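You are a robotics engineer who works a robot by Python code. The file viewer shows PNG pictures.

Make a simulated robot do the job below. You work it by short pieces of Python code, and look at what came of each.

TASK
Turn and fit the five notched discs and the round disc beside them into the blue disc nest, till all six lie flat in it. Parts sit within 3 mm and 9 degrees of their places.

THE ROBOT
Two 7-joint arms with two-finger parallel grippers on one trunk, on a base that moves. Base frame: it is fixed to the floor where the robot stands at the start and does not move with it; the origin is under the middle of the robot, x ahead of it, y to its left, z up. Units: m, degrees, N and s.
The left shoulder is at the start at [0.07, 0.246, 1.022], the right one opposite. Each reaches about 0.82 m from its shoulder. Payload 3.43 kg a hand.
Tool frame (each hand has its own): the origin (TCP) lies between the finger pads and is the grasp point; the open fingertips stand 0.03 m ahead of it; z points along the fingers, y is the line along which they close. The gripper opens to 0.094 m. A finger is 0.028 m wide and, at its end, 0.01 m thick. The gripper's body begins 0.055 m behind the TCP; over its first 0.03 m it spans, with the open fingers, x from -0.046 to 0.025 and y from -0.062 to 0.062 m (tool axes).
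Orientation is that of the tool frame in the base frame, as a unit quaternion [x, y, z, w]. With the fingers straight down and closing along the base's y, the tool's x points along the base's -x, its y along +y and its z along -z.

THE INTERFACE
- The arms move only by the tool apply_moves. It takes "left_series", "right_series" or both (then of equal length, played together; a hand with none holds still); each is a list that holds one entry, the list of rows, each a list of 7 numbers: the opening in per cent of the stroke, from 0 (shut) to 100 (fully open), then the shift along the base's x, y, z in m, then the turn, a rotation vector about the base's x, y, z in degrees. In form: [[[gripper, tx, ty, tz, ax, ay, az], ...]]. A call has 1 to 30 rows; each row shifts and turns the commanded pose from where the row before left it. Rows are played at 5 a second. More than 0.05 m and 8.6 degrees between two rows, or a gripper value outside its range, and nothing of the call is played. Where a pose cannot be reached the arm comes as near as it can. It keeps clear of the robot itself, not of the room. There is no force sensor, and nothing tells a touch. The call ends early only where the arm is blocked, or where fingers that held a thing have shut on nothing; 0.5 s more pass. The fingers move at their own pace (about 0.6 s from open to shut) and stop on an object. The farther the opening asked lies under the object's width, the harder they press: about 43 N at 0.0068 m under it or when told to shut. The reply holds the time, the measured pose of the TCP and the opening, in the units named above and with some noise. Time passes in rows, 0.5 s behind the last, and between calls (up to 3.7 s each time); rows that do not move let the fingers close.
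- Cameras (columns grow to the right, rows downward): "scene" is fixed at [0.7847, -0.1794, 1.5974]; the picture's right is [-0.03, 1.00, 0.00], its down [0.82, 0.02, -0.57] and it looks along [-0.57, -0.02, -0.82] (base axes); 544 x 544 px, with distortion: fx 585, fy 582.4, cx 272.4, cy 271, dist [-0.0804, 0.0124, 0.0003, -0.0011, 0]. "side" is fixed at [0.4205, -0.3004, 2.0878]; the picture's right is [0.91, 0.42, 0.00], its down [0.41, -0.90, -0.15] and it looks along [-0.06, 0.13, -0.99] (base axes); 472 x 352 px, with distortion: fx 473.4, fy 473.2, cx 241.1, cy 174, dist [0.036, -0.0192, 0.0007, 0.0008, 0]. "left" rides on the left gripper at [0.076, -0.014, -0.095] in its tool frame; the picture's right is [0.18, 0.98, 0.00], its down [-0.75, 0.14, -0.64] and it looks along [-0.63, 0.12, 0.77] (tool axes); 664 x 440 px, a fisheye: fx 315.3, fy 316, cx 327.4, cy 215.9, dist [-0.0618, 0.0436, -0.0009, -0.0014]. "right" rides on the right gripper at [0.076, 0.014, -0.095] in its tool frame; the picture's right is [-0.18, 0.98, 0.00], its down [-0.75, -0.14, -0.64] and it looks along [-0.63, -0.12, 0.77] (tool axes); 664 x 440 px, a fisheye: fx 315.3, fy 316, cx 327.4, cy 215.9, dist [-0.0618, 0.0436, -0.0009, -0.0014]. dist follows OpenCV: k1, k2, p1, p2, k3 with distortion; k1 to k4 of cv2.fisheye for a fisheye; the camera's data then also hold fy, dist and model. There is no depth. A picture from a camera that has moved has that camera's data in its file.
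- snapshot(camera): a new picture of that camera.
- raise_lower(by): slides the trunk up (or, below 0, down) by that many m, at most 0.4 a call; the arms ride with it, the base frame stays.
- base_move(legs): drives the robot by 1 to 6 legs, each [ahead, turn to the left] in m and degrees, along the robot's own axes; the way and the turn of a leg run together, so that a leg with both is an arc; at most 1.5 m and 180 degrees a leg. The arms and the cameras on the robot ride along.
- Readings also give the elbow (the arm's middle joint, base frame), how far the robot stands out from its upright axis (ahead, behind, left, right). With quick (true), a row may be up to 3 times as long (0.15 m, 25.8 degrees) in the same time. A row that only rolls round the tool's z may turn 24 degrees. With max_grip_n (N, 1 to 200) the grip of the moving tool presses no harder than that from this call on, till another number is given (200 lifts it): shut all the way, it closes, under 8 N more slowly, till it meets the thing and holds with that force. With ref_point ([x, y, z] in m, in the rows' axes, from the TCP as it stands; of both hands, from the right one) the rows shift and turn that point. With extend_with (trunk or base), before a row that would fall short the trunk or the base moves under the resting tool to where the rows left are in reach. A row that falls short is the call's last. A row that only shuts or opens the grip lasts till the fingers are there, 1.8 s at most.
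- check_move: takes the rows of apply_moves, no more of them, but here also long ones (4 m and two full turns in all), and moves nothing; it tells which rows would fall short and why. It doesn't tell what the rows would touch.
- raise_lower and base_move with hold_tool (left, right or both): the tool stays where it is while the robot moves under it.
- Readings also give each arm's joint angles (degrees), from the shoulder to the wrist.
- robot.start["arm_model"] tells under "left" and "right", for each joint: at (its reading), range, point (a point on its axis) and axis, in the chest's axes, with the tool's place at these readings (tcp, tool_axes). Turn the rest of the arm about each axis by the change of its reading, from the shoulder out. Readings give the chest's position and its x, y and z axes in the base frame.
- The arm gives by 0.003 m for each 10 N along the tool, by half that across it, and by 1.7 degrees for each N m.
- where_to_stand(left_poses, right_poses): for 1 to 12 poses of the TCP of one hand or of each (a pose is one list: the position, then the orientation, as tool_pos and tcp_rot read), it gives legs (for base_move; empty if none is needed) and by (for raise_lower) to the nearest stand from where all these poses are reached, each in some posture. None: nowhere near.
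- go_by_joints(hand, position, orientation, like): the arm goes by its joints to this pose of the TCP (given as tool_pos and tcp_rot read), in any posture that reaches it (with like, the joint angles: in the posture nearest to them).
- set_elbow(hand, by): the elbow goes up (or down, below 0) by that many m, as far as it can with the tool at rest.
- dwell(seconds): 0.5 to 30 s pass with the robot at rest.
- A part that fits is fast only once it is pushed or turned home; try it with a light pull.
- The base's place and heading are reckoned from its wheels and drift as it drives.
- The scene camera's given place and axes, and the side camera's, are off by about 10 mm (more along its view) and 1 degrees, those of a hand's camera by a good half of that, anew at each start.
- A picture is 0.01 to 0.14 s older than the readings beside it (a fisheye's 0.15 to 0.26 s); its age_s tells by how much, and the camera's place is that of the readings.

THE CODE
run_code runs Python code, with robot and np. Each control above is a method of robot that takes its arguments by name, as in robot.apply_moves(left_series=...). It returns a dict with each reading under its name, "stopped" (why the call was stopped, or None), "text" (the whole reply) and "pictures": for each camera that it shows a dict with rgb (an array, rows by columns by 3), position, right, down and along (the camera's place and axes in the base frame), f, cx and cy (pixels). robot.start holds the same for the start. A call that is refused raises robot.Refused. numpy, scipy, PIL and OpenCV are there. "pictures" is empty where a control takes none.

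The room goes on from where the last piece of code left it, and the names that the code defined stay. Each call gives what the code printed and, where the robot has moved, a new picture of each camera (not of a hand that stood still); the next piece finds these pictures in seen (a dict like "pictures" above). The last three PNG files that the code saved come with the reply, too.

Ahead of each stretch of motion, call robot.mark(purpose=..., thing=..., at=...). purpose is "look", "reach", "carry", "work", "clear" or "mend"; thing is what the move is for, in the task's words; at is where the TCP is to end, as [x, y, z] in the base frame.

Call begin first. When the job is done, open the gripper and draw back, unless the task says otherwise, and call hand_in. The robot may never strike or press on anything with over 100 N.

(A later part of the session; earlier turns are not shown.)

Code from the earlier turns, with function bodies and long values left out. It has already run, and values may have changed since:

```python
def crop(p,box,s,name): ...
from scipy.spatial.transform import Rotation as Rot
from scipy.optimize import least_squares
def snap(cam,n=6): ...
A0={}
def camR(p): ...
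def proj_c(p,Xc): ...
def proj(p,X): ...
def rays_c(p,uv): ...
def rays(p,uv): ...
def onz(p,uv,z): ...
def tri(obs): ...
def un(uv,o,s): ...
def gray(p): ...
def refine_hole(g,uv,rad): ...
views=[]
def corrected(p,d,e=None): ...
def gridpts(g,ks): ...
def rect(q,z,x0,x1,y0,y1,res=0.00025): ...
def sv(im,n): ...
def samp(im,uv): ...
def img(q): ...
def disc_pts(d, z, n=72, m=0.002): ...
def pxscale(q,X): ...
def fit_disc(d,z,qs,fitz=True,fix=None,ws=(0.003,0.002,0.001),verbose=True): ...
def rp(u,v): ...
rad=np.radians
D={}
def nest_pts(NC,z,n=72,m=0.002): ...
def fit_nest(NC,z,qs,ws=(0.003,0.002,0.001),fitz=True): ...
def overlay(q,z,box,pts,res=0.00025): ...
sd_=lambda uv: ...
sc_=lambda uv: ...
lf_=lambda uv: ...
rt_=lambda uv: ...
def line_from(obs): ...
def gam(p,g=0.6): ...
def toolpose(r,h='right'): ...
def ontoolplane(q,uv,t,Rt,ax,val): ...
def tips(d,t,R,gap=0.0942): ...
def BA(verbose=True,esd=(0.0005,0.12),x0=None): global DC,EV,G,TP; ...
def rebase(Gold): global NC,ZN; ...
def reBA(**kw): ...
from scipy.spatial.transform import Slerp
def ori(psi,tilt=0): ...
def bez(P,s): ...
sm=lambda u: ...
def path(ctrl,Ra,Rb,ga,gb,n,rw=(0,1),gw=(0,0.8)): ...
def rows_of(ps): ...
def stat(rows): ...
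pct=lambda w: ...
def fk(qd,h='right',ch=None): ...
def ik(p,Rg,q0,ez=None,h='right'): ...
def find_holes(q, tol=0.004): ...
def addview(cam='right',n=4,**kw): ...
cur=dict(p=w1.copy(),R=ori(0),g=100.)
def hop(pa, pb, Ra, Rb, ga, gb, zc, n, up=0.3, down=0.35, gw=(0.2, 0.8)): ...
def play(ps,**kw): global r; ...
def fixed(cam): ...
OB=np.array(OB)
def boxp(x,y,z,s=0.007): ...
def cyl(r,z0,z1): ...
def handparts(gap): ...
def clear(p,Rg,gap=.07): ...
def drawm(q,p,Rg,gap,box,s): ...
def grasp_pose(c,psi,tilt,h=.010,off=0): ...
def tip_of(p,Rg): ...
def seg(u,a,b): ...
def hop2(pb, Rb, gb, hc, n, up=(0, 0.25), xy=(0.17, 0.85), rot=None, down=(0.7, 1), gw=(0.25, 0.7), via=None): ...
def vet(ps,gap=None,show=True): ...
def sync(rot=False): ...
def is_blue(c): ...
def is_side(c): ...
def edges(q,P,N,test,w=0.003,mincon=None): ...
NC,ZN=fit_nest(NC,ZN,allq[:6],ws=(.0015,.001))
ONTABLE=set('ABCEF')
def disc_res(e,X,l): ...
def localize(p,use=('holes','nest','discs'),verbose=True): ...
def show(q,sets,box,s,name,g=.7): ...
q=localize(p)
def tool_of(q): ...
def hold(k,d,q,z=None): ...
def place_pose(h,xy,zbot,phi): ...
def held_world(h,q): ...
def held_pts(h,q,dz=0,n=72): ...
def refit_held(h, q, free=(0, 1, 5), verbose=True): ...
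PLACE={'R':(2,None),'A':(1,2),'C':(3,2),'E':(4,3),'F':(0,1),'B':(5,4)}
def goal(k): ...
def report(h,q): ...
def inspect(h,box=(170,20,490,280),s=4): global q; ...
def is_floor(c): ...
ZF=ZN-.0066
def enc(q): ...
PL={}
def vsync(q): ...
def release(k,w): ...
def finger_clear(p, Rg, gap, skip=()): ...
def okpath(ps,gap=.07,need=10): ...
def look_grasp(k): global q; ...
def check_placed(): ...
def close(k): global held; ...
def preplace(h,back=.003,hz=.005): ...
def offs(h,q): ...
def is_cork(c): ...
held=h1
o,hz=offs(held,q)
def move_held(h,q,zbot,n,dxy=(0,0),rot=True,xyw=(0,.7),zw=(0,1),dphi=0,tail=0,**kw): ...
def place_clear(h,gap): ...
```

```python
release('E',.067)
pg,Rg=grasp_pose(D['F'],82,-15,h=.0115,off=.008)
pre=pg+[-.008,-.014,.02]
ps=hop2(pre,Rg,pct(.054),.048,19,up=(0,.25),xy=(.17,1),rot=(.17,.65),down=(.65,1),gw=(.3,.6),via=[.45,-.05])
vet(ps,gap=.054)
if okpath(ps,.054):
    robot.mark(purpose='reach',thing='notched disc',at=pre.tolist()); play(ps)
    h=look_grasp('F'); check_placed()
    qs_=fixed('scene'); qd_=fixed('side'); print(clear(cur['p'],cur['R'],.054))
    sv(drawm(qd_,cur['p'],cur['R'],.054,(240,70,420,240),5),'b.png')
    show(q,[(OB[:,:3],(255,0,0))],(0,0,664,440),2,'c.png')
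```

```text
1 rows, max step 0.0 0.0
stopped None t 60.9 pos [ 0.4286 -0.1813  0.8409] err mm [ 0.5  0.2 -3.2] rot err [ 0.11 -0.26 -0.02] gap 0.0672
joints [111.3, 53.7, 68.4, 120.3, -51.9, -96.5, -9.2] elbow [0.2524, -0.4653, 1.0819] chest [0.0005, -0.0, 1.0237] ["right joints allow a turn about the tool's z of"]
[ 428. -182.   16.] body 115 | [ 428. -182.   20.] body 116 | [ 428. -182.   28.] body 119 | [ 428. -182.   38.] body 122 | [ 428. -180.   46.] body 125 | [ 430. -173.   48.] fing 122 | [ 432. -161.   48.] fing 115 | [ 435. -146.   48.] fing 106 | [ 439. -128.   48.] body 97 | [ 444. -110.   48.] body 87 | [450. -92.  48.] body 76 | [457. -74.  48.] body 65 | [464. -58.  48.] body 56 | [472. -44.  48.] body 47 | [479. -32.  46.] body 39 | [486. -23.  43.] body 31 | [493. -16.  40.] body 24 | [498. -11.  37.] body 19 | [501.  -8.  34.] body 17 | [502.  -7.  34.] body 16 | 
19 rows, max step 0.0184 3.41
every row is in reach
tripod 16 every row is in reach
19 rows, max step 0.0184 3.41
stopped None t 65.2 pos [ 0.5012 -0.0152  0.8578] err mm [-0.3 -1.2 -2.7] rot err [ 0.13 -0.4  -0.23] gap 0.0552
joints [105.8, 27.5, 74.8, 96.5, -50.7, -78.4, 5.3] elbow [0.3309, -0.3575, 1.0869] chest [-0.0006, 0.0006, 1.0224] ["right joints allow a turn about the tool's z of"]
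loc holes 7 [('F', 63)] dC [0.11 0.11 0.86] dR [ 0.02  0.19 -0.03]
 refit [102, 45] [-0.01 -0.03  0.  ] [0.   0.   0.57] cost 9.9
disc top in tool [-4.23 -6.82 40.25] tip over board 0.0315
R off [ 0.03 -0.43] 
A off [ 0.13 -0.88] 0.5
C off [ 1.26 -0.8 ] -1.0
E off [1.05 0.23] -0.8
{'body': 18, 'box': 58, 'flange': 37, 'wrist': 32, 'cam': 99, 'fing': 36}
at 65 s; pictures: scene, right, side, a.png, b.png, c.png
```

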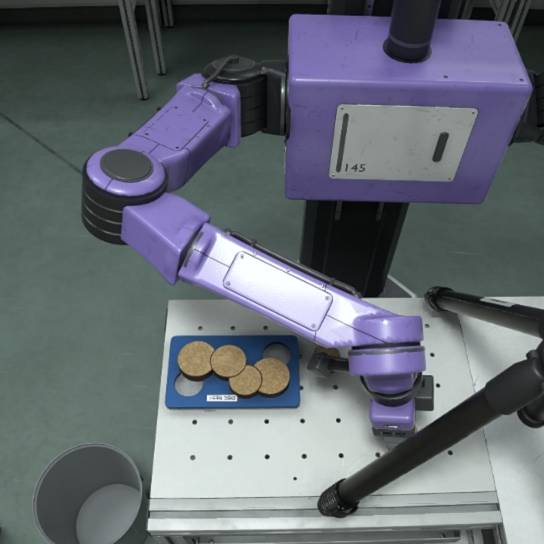

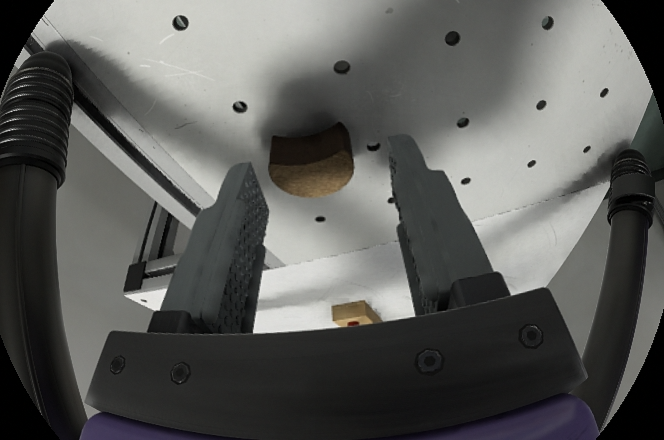

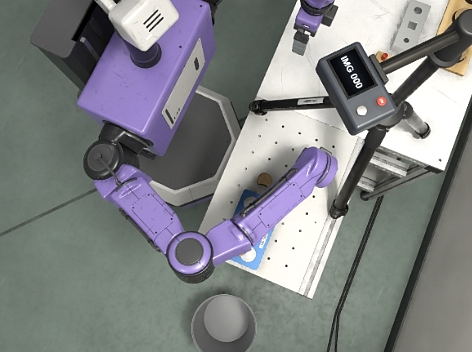

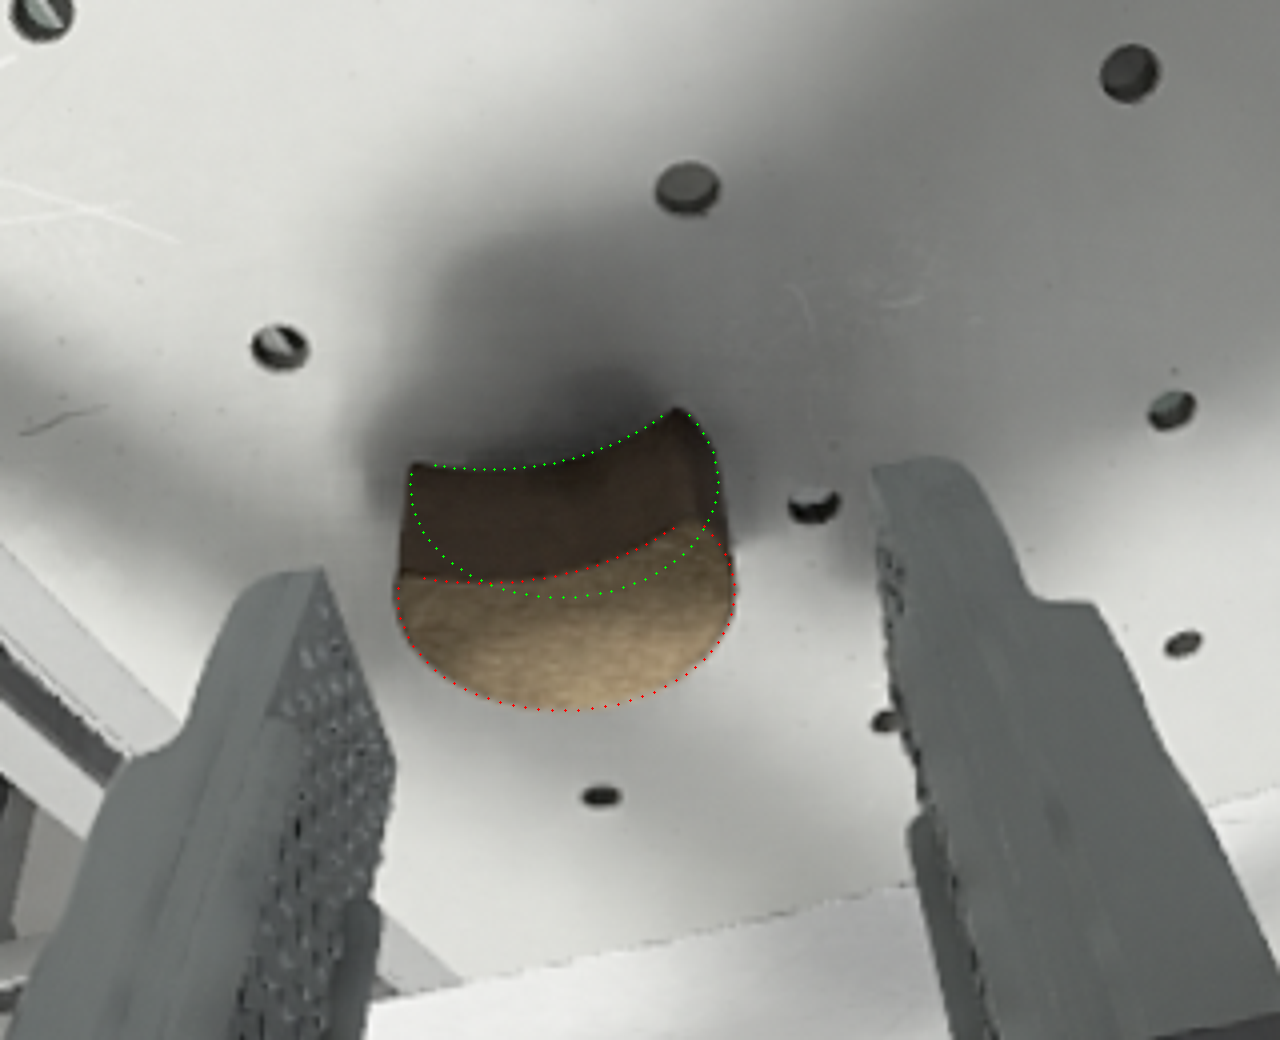

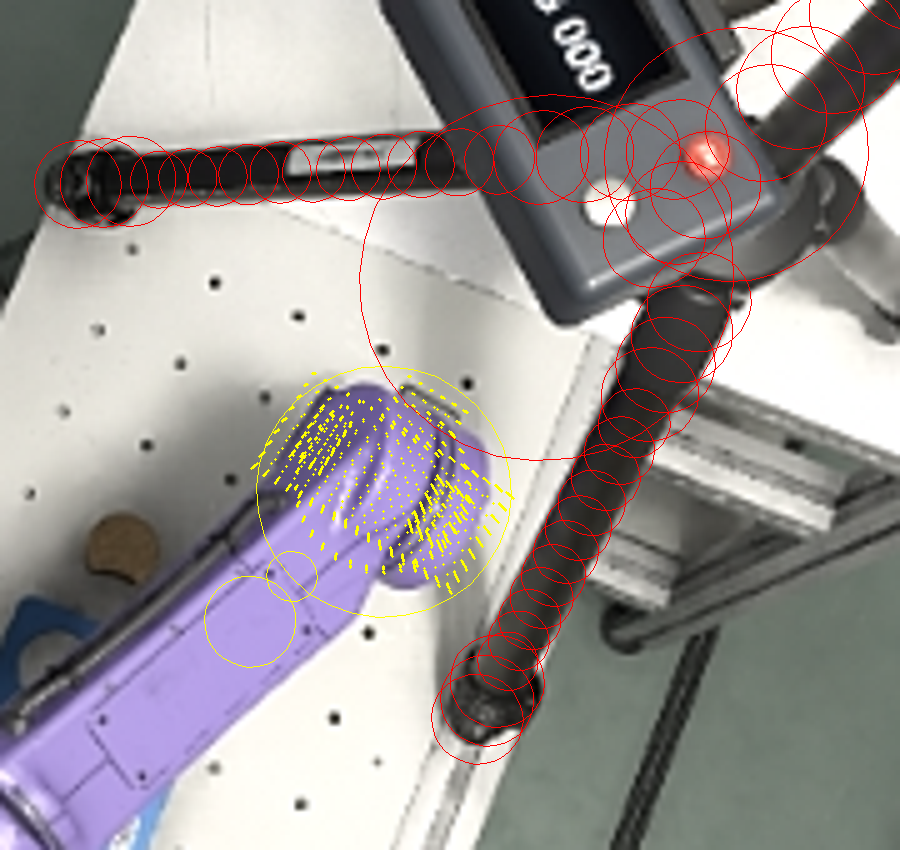

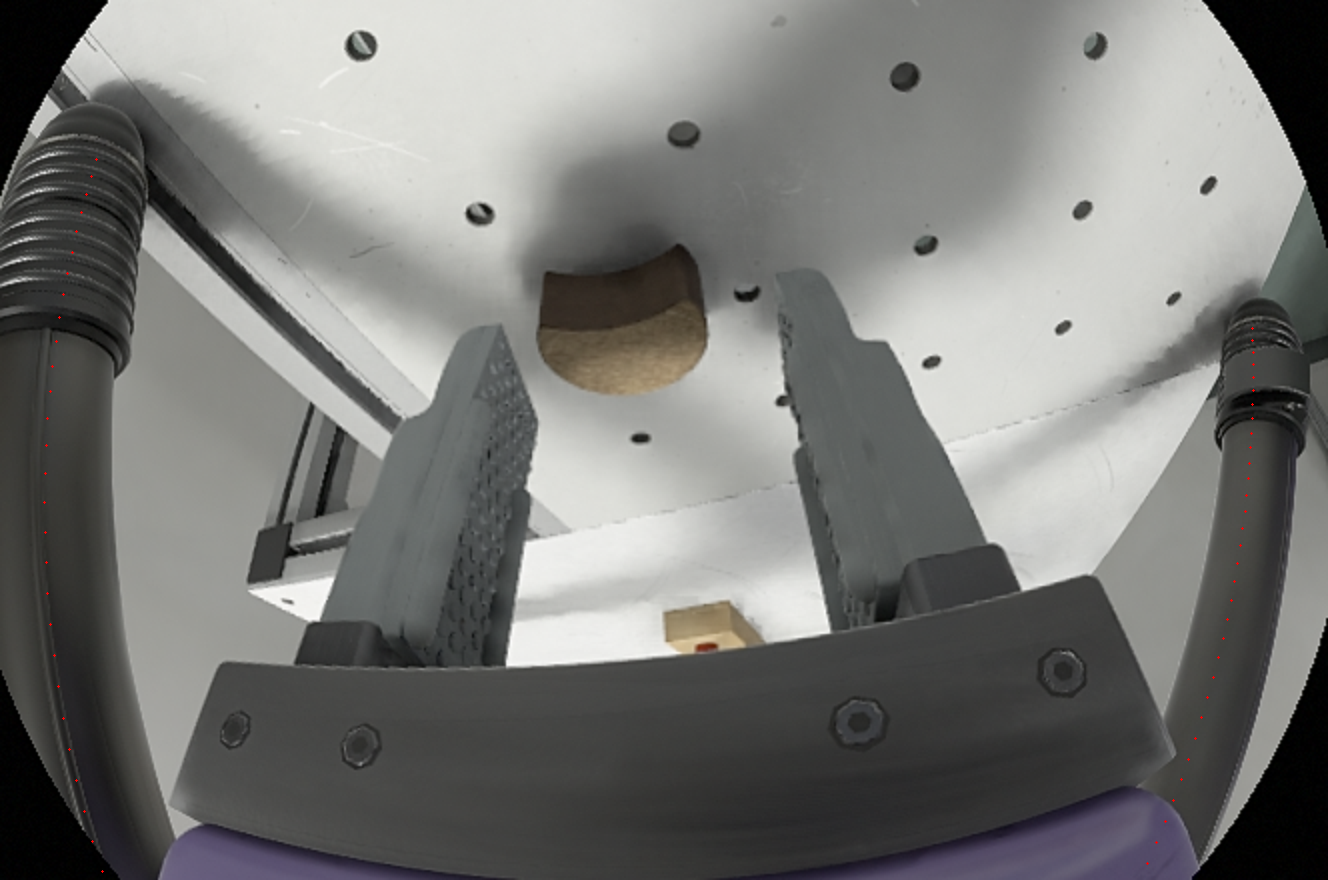

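```python
ps=path([cur['p'],np.r_[pg[0],pg[1]-.003,cur['p'][2]-.004],pg],cur['R'],Rg,cur['g'],cur['g'],6)
print(min(min(clear(p,R_,.054).values()) for p,R_,g in ps))
robot.mark(purpose='reach',thing='notched disc',at=pg.tolist()); play(ps)
h=look_grasp('F'); print(place_clear(h,.039))
pc,low=place_clear(h,.039)
if abs(h['X'][1])<.0025 and pc['A']>2 and low>1.2 and h['X'][0]<.009:
    close('F'); print(place_clear(held,.039))
# has the nest moved? compare its outer edges with the start
def outer(qq):
    c0=np.array([.4135,-.2395]); th=.038; o={}
    ex=np.array([np.cos(th),np.sin(th)]); ey=np.array([-ex[1],ex[0]])
    for nm,n_,t_,hn,ht in [('+x',ex,ey,.056,.08),('-x',-ex,ey,.056,.08),('+y',ey,ex,.095,.042),('-y',-ey,ex,.095,.042)]:
        s=np.linspace(-ht,ht,40); P=np.c_[c0+n_*hn+np.outer(s,t_),np.full(40,ZN)]
        uv,ix=edges(qq,P,np.tile(np.r_[n_,0],(40,1)),is_blue,.003)
        if len(ix)>8:
            dd=(onz(qq,uv,ZN)[:,:2]-c0)@n_*1000; f=least_squares(lambda x:x[0]+x[1]*s[ix]-dd,[np.median(dd),0],loss='cauchy',f_scale=.2).x; o[nm]=(len(ix),round(float(f[0]),2),round(float(f[1]),1))
    return o
for c in('scene','side'): print(c,outer(corrected(A0[c],DC[c])),'\n   ',outer(fixed(c)))
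print(outer(views[4]['q']))
```

```text
14
6 rows, max step 0.006 0.06
stopped None t 66.7 pos [ 0.5114 -0.      0.8408] err mm [ 1.9 -0.   0.3] rot err [ 0.08  0.18 -0.23] gap 0.0552
joints [103.8, 23.8, 74.0, 92.3, -51.3, -76.9, 4.1] elbow [0.3419, -0.335, 1.0814] chest [-0.0005, 0.0006, 1.0224] ["right joints allow a turn about the tool's z of"]
loc holes 6 [('F', 66)] dC [-1.24 -0.01  0.12] dR [ 0.09  0.16 -0.07]
 refit [103, 44] [-0.01  0.    0.  ] [ 0.    0.   -0.08] cost 12.0
disc top in tool [ 7.12 -0.18 20.25] tip over board 0.0152
({'R': 16.0, 'A': 5.0, 'C': 26.5, 'E': 56.4}, np.float64(4.8))
1 rows, max step 0.0 0.0
stopped None t 68.1 pos [5.104e-01 2.000e-04 8.413e-01] err mm [ 0.9 -0.8 -0.9] rot err [ 0.12 -0.22 -0.12] gap 0.0391
joints [103.7, 23.7, 74.0, 92.1, -51.3, -76.8, 4.0] elbow [0.3412, -0.3369, 1.0805] chest [-0.0006, 0.0006, 1.0224] ["right joints allow a turn about the tool's z of"]
loc holes 6 [] dC [ 0.06  0.05 -0.59] dR [ 0.06  0.15 -0.02]
 refit [47, 45] [-0.17  0.51  0.  ] [0.   0.   0.44] cost 6.2
disc top in tool [ 6.56 -0.16 18.88] tip over board 0.0137
({'R': 15.6, 'A': 4.2, 'C': 26.3, 'E': 56.1}, np.float64(3.4))
scene {'+x': (39, 57.62, -1.0), '-x': (40, 55.31, -1.2), '+y': (37, 97.82, -0.0), '-y': (40, 91.81, -2.2)} 
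    {'+x': (35, 57.95, 3.5), '-x': (40, 55.07, -3.7), '+y': (24, 97.98, -15.0), '-y': (40, 91.95, 1.2)}
side {'+x': (29, 58.18, 0.3), '-x': (40, 56.9, 0.4), '+y': (33, 98.09, -3.2), '-y': (40, 92.76, 8.0)} 
    {'+x': (12, 58.47, 6.5), '-x': (14, 56.58, -11.2), '+y': (15, 97.98, -3.8), '-y': (32, 92.89, 3.2)}
{'+x': (40, 57.9, -1.0), '-x': (28, 55.8, 9.3), '+y': (34, 98.25, -0.4), '-y': (39, 91.99, -1.5)}
at 68 s; pictures: scene, right, side, a.png
```

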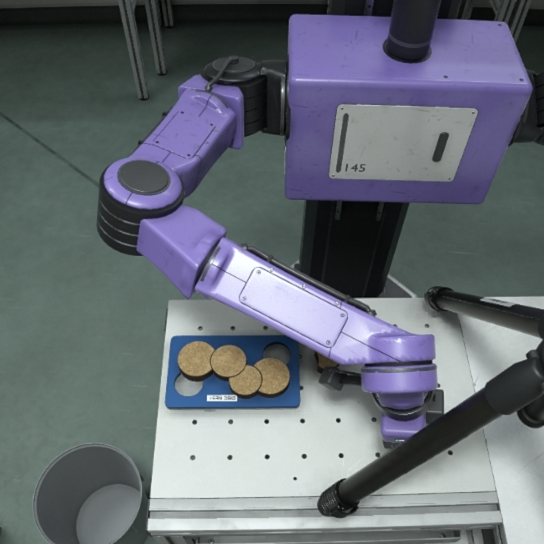

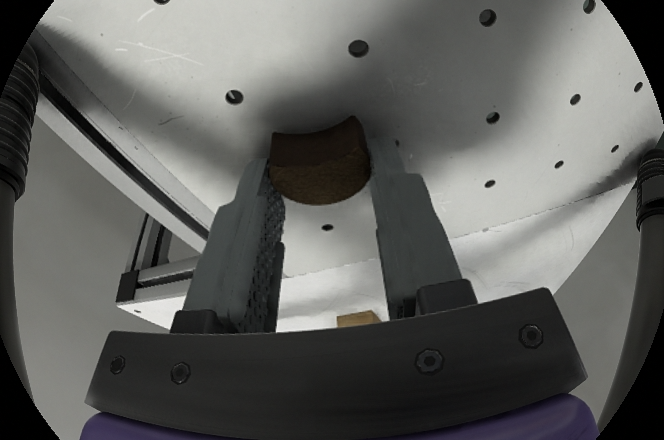

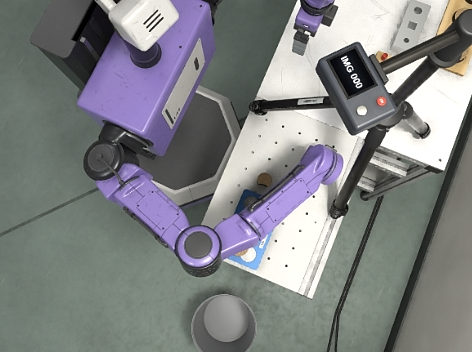

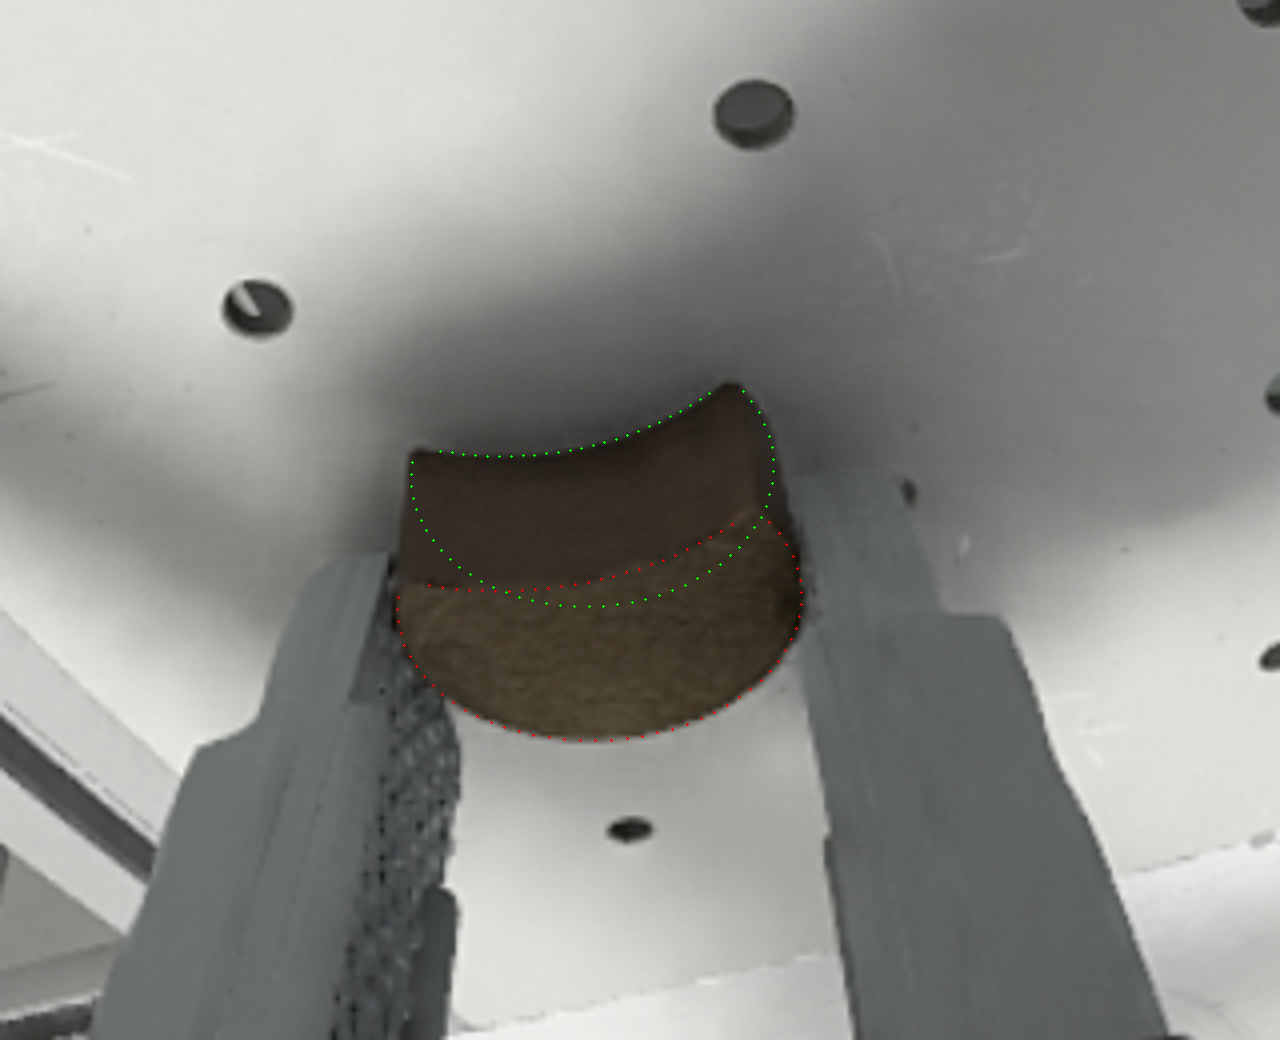

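```python
NC0=NC.copy()
NC[:,0]=NC0[:,0]+.00029+.0035*(NC0[:,1]+.2395); NC[:,1]=NC0[:,1]-.0035*(NC0[:,0]-.4135)
held['d'][2]=.0196
pp,Rp=preplace(held,back=.0035)
ps=hop2(pp,Rp,0,.052,28,up=(0,.25),xy=(.04,.82),rot=(.22,.8),down=(.79,1),via=[.44,-.07])
vet(ps,gap=.04)
if okpath(ps,.04):
    robot.mark(purpose='carry',thing='notched disc',at=pp.tolist()); play(ps)
    h1,h2=inspect(held); print(outer(q))
    for k in 'A':
        d,z=fit_disc(PL[k],ZF+.0196,[q],fitz=False,fix=[2,4,5],ws=(.002,.001)); print(k,(d[:2]-goal(k)[0])*1000,z-ZN)
```

```text
[511.   8.  14.] body 14 | [511.   8.  16.] body 13 | [510.   7.  21.] body 13 | [508.   5.  29.] body 13 | [504.   0.  37.] body 15 | [500.  -6.  44.] body 17 | [494. -15.  50.] body 21 | [488. -25.  52.] body 29 | [482. -37.  52.] body 38 | [476. -52.  52.] body 48 | [470. -69.  52.] body 63 | [465. -87.  52.] fing 77 | [ 460. -108.   52.] fing 88 | [ 456. -130.   52.] fing 102 | [ 453. -153.   52.] fing 120 | [ 450. -176.   52.] fing 135 | [ 449. -200.   52.] fing 142 | [ 448. -223.   52.] fing 151 | [ 447. -244.   52.] fing 161 | [ 447. -264.   52.] fing 172 | [ 448. -280.   52.] fing 182 | [ 448. -292.   52.] fing 191 | [ 448. -300.   52.] fing 197 | [ 448. -303.   51.] fing 199 | [ 448. -303.   47.] fing 198 | [ 448. -303.   41.] body 197 | [ 448. -303.   36.] body 196 | [ 448. -303.   31.] body 195 | [ 448. -303.   30.] body 194 | 
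28 rows, max step 0.0229 7.82
every row is in reach
tripod 13 every row is in reach
28 rows, max step 0.0229 7.82
stopped None t 74.1 pos [ 0.4426 -0.3014  0.8561] err mm [ 0.9 -0.9 -0.4] rot err [-0.05  0.13  0.3 ] gap 0.0391
joints [136.0, 73.4, 44.5, 128.3, -68.1, -91.9, 98.9] elbow [0.1579, -0.5179, 1.081] chest [-0.0006, 0.0004, 1.0221] ["right joints allow a turn about the tool's z of"]
loc holes 0 [('n', 15)] dC [ 1.18  0.14 -0.03] dR [ 0.01 -0.05  0.01]
  off mm [ 4.21 -1.06] bottom off [ 4.19 -1.11] bottom over nest top 4.68 tilt [0.05 0.13] dphi 0.51
loc holes 5 [('n', 13)] dC [ 1.16 -0.66 -0.15] dR [ 0.16 -0.15 -0.06]
  off mm [ 4.28 -1.73] bottom off [ 4.3  -1.73] bottom over nest top 4.58 tilt [-0.05 -0.02] dphi 0.44
 refit [113, 30] [-0.05  0.06  0.  ] [ 0.    0.   -0.31] cost 16.9
  off mm [ 4.31 -1.81] bottom off [ 4.33 -1.81] bottom over nest top 4.58 tilt [-0.05 -0.02] dphi 0.14
 refit [112, 41] [-2.28  0.11 -2.06] [ 2.17  1.18 -0.71] cost 14.8
  off mm [ 6.42 -2.54] bottom off [ 6.59 -3.38] bottom over nest top 2.53 tilt [-0.5   2.41] dphi -0.25
{'+x': (11, 58.0, 3.0), '-y': (9, 91.68, 1.2)}
  n [71] mad px 0.31 xy r [ 404.7 -289.    27.6] z 824.6 phi 87.1 dist 45.2 rn 26.0 inner 19.2
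A [ 0.01981501 -0.64973206] 0.0129999999999999
at 74 s; pictures: scene, right, side, a.png
```

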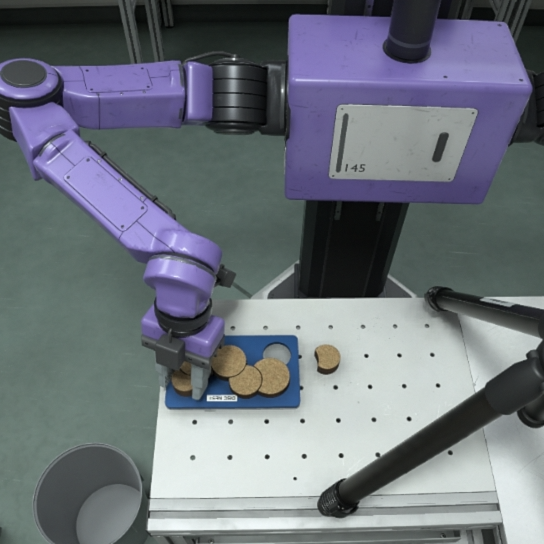

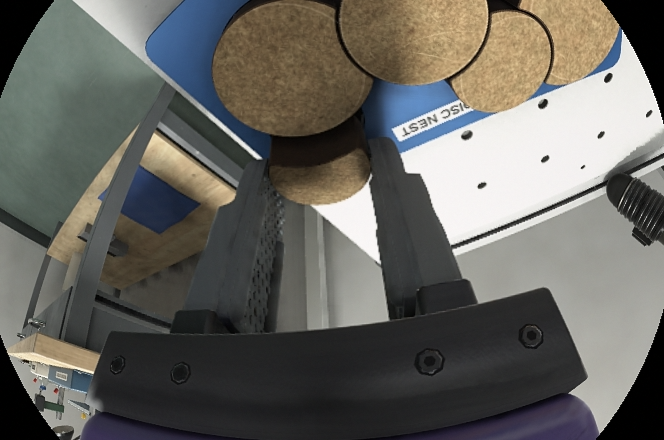

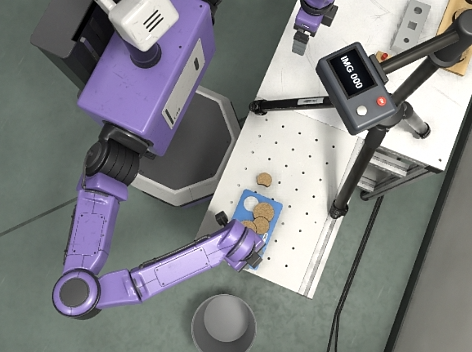

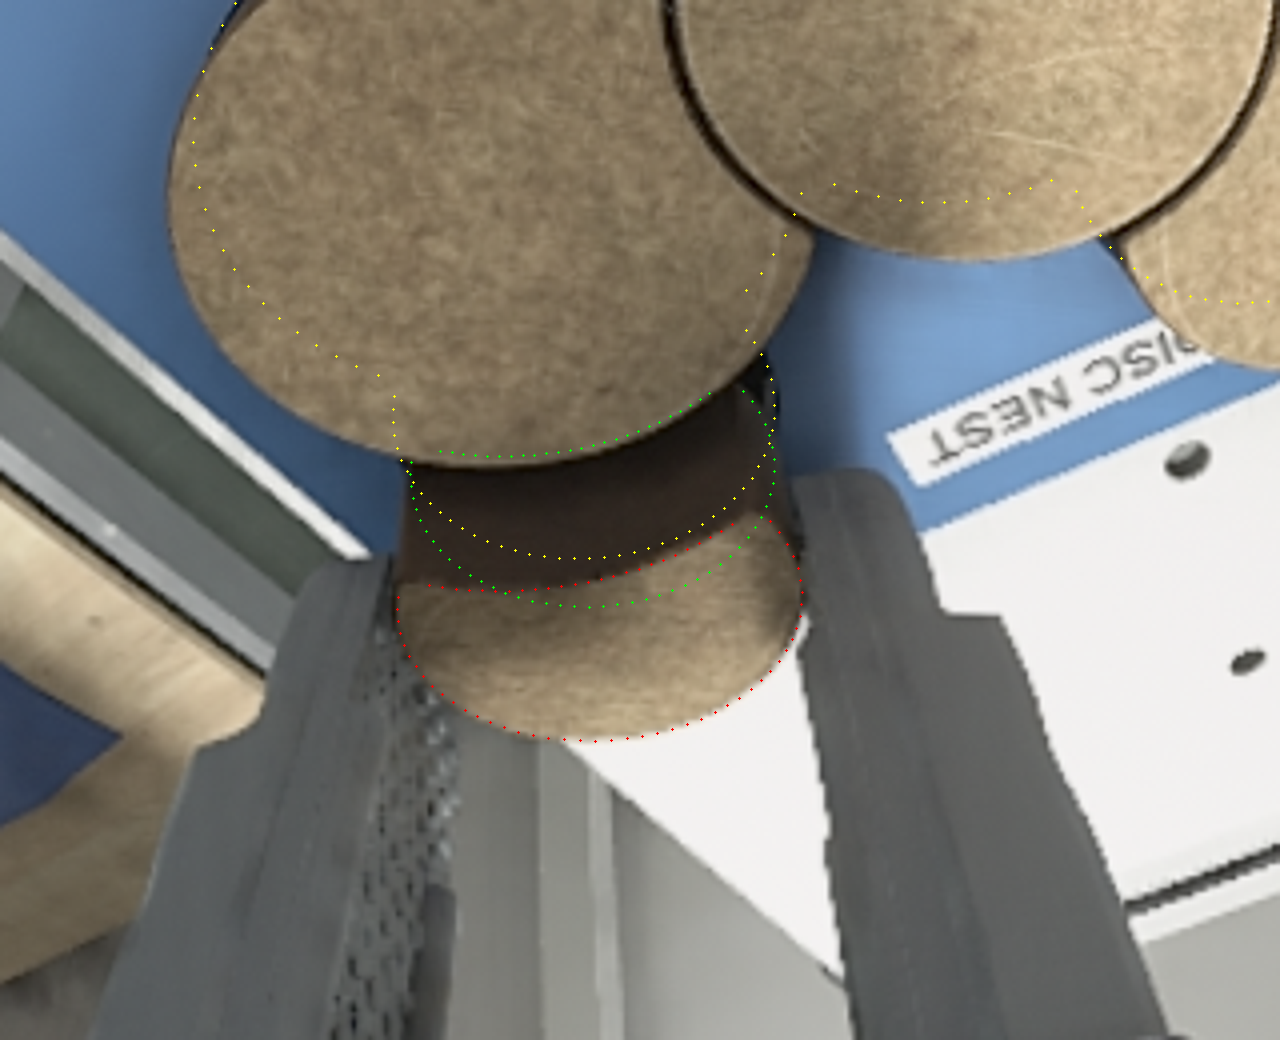

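```python
ZP=ZN+.013
for k,o in {'A':(.15,-.72),'R':(-.15,-.3)}.items(): PL[k][:2]=NC0[PLACE[k][0],:2]+np.array(o)/1000
PL['A'][3]=rad(87.6)
def outer_pts():
    c0=np.array([.4135+.00029,-.2395]); th=.038-.0025
    ex=np.array([np.cos(th),np.sin(th)]); ey=np.array([-ex[1],ex[0]]); P=[];N=[]
    for n_,t_,hn,a,b in [(ex,ey,.0579,-.082,.088),(ey,ex,.0982,-.045,.047),(-ey,ex,.0920,-.045,.047)]:
        s=np.arange(a,b,.002); P.append(np.c_[c0+n_*hn+np.outer(s,t_),np.full(len(s),ZN)]); N.append(np.tile(np.r_[n_,0],(len(s),1)))
    return np.vstack(P),np.vstack(N)
LM=['A','R']
def localize(p,use=('holes','nest','discs','placed'),verbose=True):
    e=np.zeros(6)
    for w in (.002,.001):
        q=corrected(p,DC['right'],e); hh=find_holes(q) if 'holes' in use else {}; ob=[]
        if 'nest' in use:
            P,N,lab=nest_pts(NC,ZN); vis=np.ones(len(P),bool)
            for e_ in PL.values():
                for f in (.3,.65,1):
                    X=P+(q['C']-P)*(f*.0135/(q['C'][2]-ZN)); vis&=np.linalg.norm(X[:,:2]-e_[:2],axis=1)>e_[2]+.0008
            uv,ix=edges(q,P[vis],N[vis],is_blue,w)
            if len(ix): ob.append(('n',rays_c(q,uv),lab[vis][ix],ZN))
            P,N=outer_pts(); uv,ix=edges(q,P,N,is_blue,w)
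            if len(ix): ob.append(('o',rays_c(q,uv),np.c_[P[ix,:2],N[ix,:2]],ZN))
        for k in (list(ONTABLE) if 'discs' in use else [])+(LM if 'placed' in use else []):
            dd,z=(D[k],G[2]+.02) if k in ONTABLE else (PL[k],ZP)
            P,N,lab=disc_pts(dd,z); uv,ix=edges(q,P,N,is_cork,w)
            if len(ix): ob.append((k,rays_c(q,uv),lab[ix],z))
        def res(x):
            q=corrected(p,DC['right'],x); o=[x[:3]/.001,x[3:]/rad(.15)]
            if hh: o.append(((proj(q,gridpts(G,list(hh)))-np.array(list(hh.values())))/.2).ravel())
            for k,dc,l,z in ob:
                d=dc@q['R'].T; s=(z-q['C'][2])/d[:,2]; X=(q['C']+d*s[:,None])[:,:2]
                r_=(np.linalg.norm(X-NC[l,:2],axis=1)-NC[l,2]) if k=='n' else ((X-l[:,:2])*l[:,2:]).sum(1) if k=='o' else disc_res(D[k] if k in ONTABLE else PL[k],X,l)
                r_=r_*q['f']/s/.35; o.append(0.5*np.sign(r_)*np.sqrt(np.log1p(r_*r_)))
            return np.concatenate(o)
        s=least_squares(res,e,x_scale=.001); e=s.x
    if verbose: print('loc holes',len(hh),[(o[0],len(o[2])) for o in ob],'dC',(e[:3]*1000).round(2),'dR',np.degrees(e[3:]).round(2))
    return corrected(p,DC['right'],e)
h1,h2=inspect(held)
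report(held,localize(q,use=('nest','placed')))
def scene_check(h):
    s_=fixed('scene'); u=proj(s_,held_world(h,q)[0])[0].astype(int)
    show(s_,[(held_pts(h,q)[0],(255,0,0)),(held_pts(h,q,-.02)[0],(0,255,0)),(nest_pts(NC,ZN)[0],(255,255,0))],(u[0]-35,u[1]-30,u[0]+35,u[1]+35),14,'b.png')
scene_check(held)
show(q,[(outer_pts()[0],(255,255,0))]+[(disc_pts(PL[k],ZP)[0],(255,0,0)) for k in PL],(120,0,640,240),3,'c.png')
```

```text
loc holes 0 [('n', 7), ('o', 76)] dC [ 0.99 -0.22  0.58] dR [ 0.04 -0.07 -0.06]
  off mm [ 3.99 -1.45] bottom off [ 3.97 -1.49] bottom over nest top 5.28 tilt [0.04 0.1 ] dphi 0.44
loc holes 5 [('n', 6), ('o', 76), ('A', 71), ('R', 38)] dC [ 1.04 -0.54  0.29] dR [ 0.1  -0.1  -0.09]
  off mm [ 4.06 -1.74] bottom off [ 4.06 -1.75] bottom over nest top 4.99 tilt [0.01 0.04] dphi 0.42
 refit [112, 30] [-0.07  0.08  0.  ] [ 0.    0.   -0.32] cost 17.8
  off mm [ 4.1  -1.83] bottom off [ 4.09 -1.85] bottom over nest top 4.99 tilt [0.01 0.04] dphi 0.09
 refit [113, 42] [-2.31  0.12 -2.08] [ 2.17  1.14 -0.73] cost 15.1
  off mm [ 6.22 -2.56] bottom off [ 6.36 -3.42] bottom over nest top 2.91 tilt [-0.4   2.46] dphi -0.29
loc holes 0 [('n', 7), ('o', 76), ('A', 71), ('R', 38)] dC [ 0.76 -0.61  0.23] dR [ 0.1  -0.21  0.02]
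  off mm [ 4.02 -1.66] bottom off [ 4.06 -1.67] bottom over nest top 5.09 tilt [-0.1   0.04] dphi 0.52
at 74 s; pictures: a.png, b.png, c.png
```

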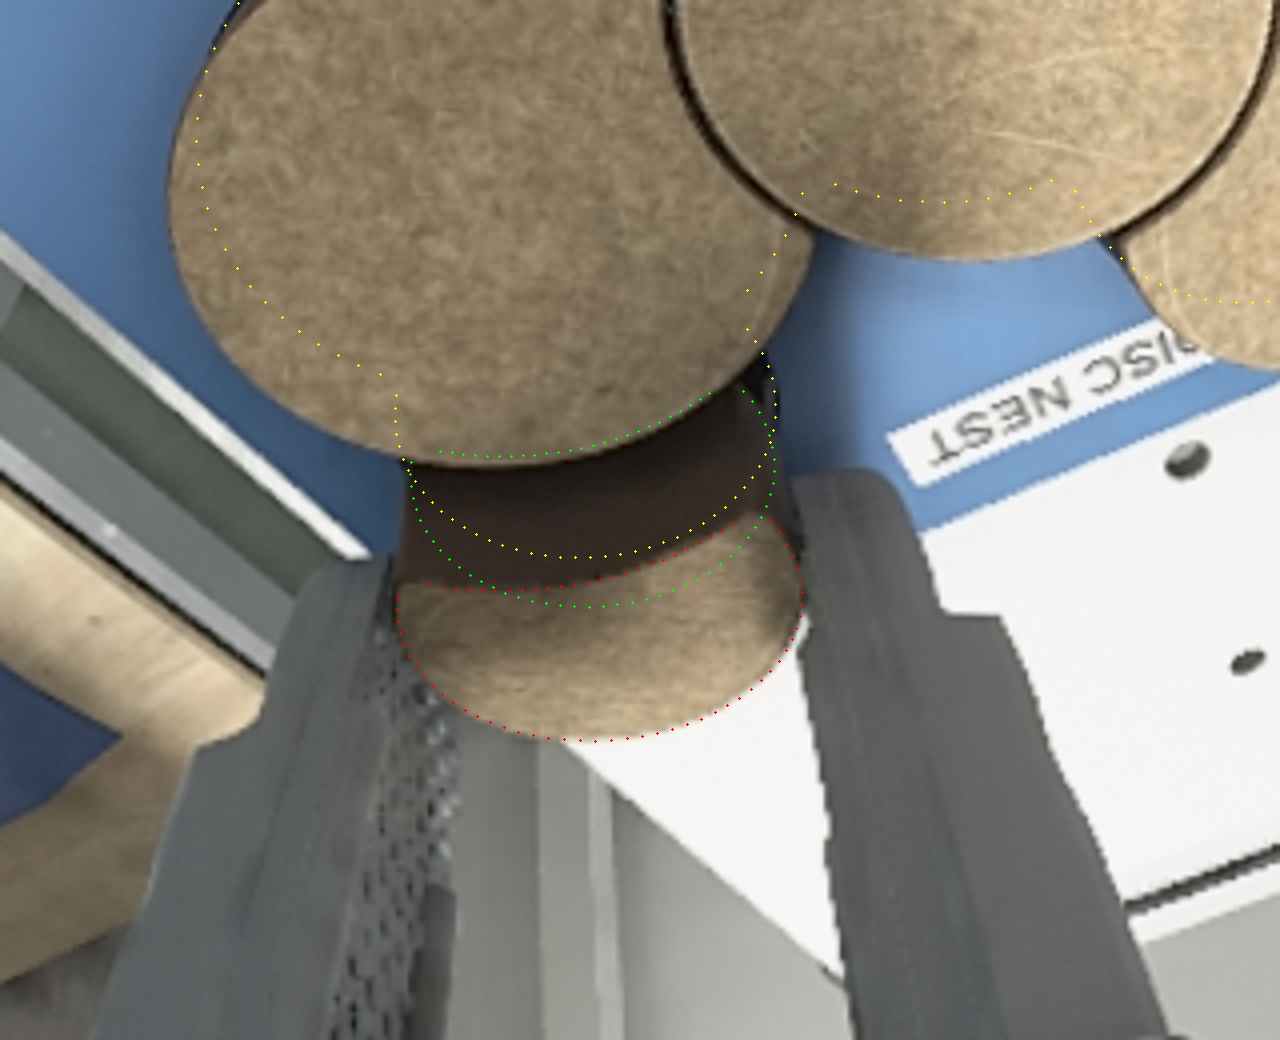

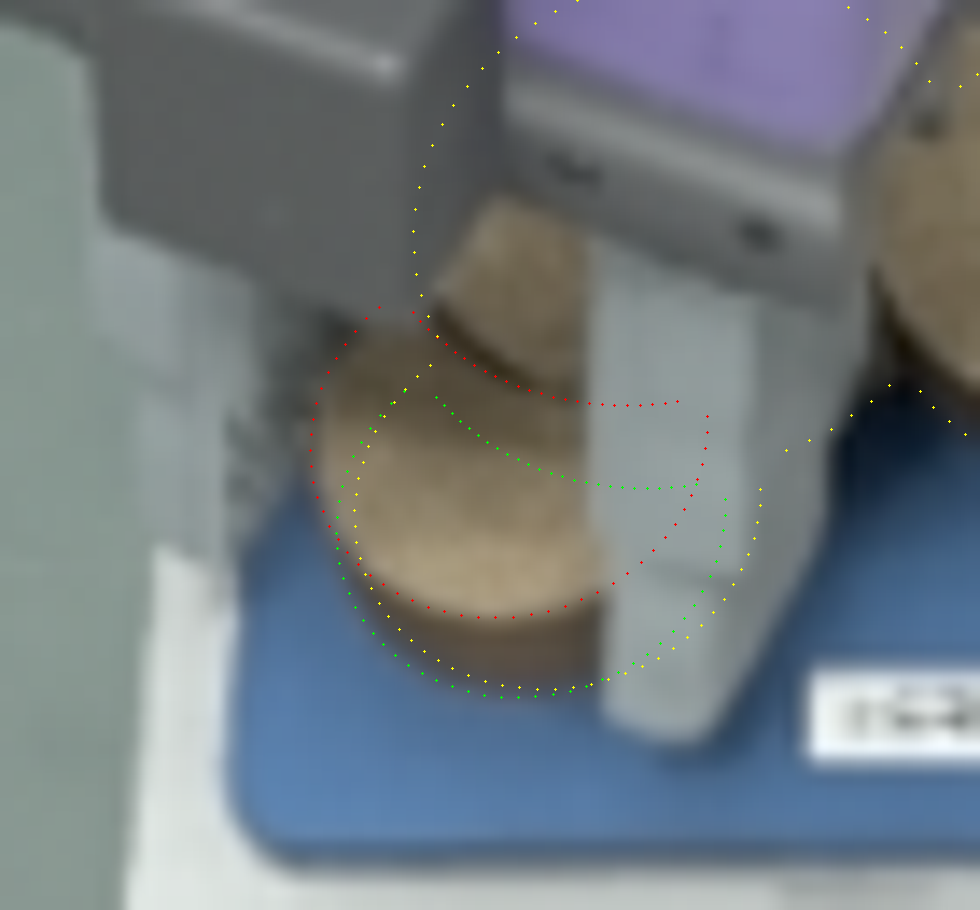

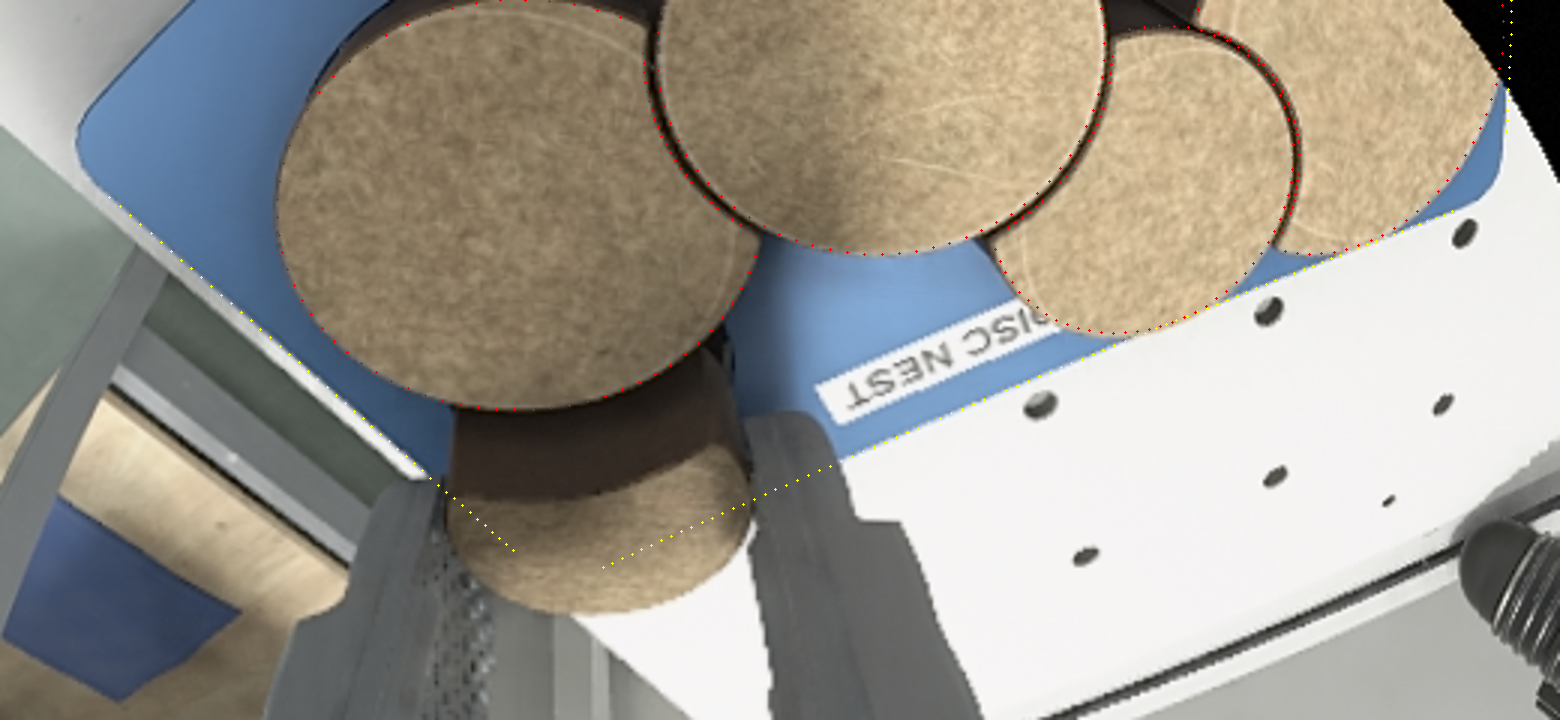

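```python
held=h1
move_held(held,q,ZN+.0018,5,dxy=(.0004,-.0005),xyw=(0,.75))
h1,h2=inspect(held); scene_check(held)
```

```text
5 rows, max step 0.0017 0.04
stopped None t 75.4 pos [ 0.4383 -0.3004  0.8534] err mm [-0.4 -0.6  0.1] rot err [-0.05  0.13 -0.02] gap 0.0391
joints [136.1, 73.9, 44.1, 129.1, -68.7, -91.8, 99.4] elbow [0.1559, -0.5165, 1.0803] chest [-0.0006, 0.0005, 1.0221] ["right joints allow a turn about the tool's z of"]
loc holes 0 [('n', 9), ('o', 66)] dC [0.05 0.04 0.26] dR [-0.02  0.01  0.07]
  off mm [ 0.51 -0.37] bottom off [ 0.47 -0.37] bottom over nest top 1.98 tilt [ 0.11 -0.01] dphi 0.15
loc holes 4 [('n', 9), ('o', 66), ('A', 81), ('R', 44)] dC [-0.24 -0.11 -0.12] dR [-0.03 -0.14  0.02]
  off mm [ 0.41 -0.6 ] bottom off [ 0.43 -0.6 ] bottom over nest top 1.83 tilt [-0.05  0.  ] dphi 0.10
 refit [111, 3] [ 0.07 -0.01  0.  ] [0.   0.   0.08] cost 9.4
  off mm [ 0.35 -0.57] bottom off [ 0.37 -0.57] bottom over nest top 1.83 tilt [-0.05  0.  ] dphi 0.19
 refit [111, 2] [ 0.12 -0.04  0.07] [ 0.08 -0.41  0.09] cost 8.1
  off mm [ 0.31 -0.52] bottom off [ 0.18 -0.51] bottom over nest top 1.90 tilt [ 0.36 -0.05] dphi 0.19
at 75 s; pictures: scene, right, side, a.png, b.png
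```

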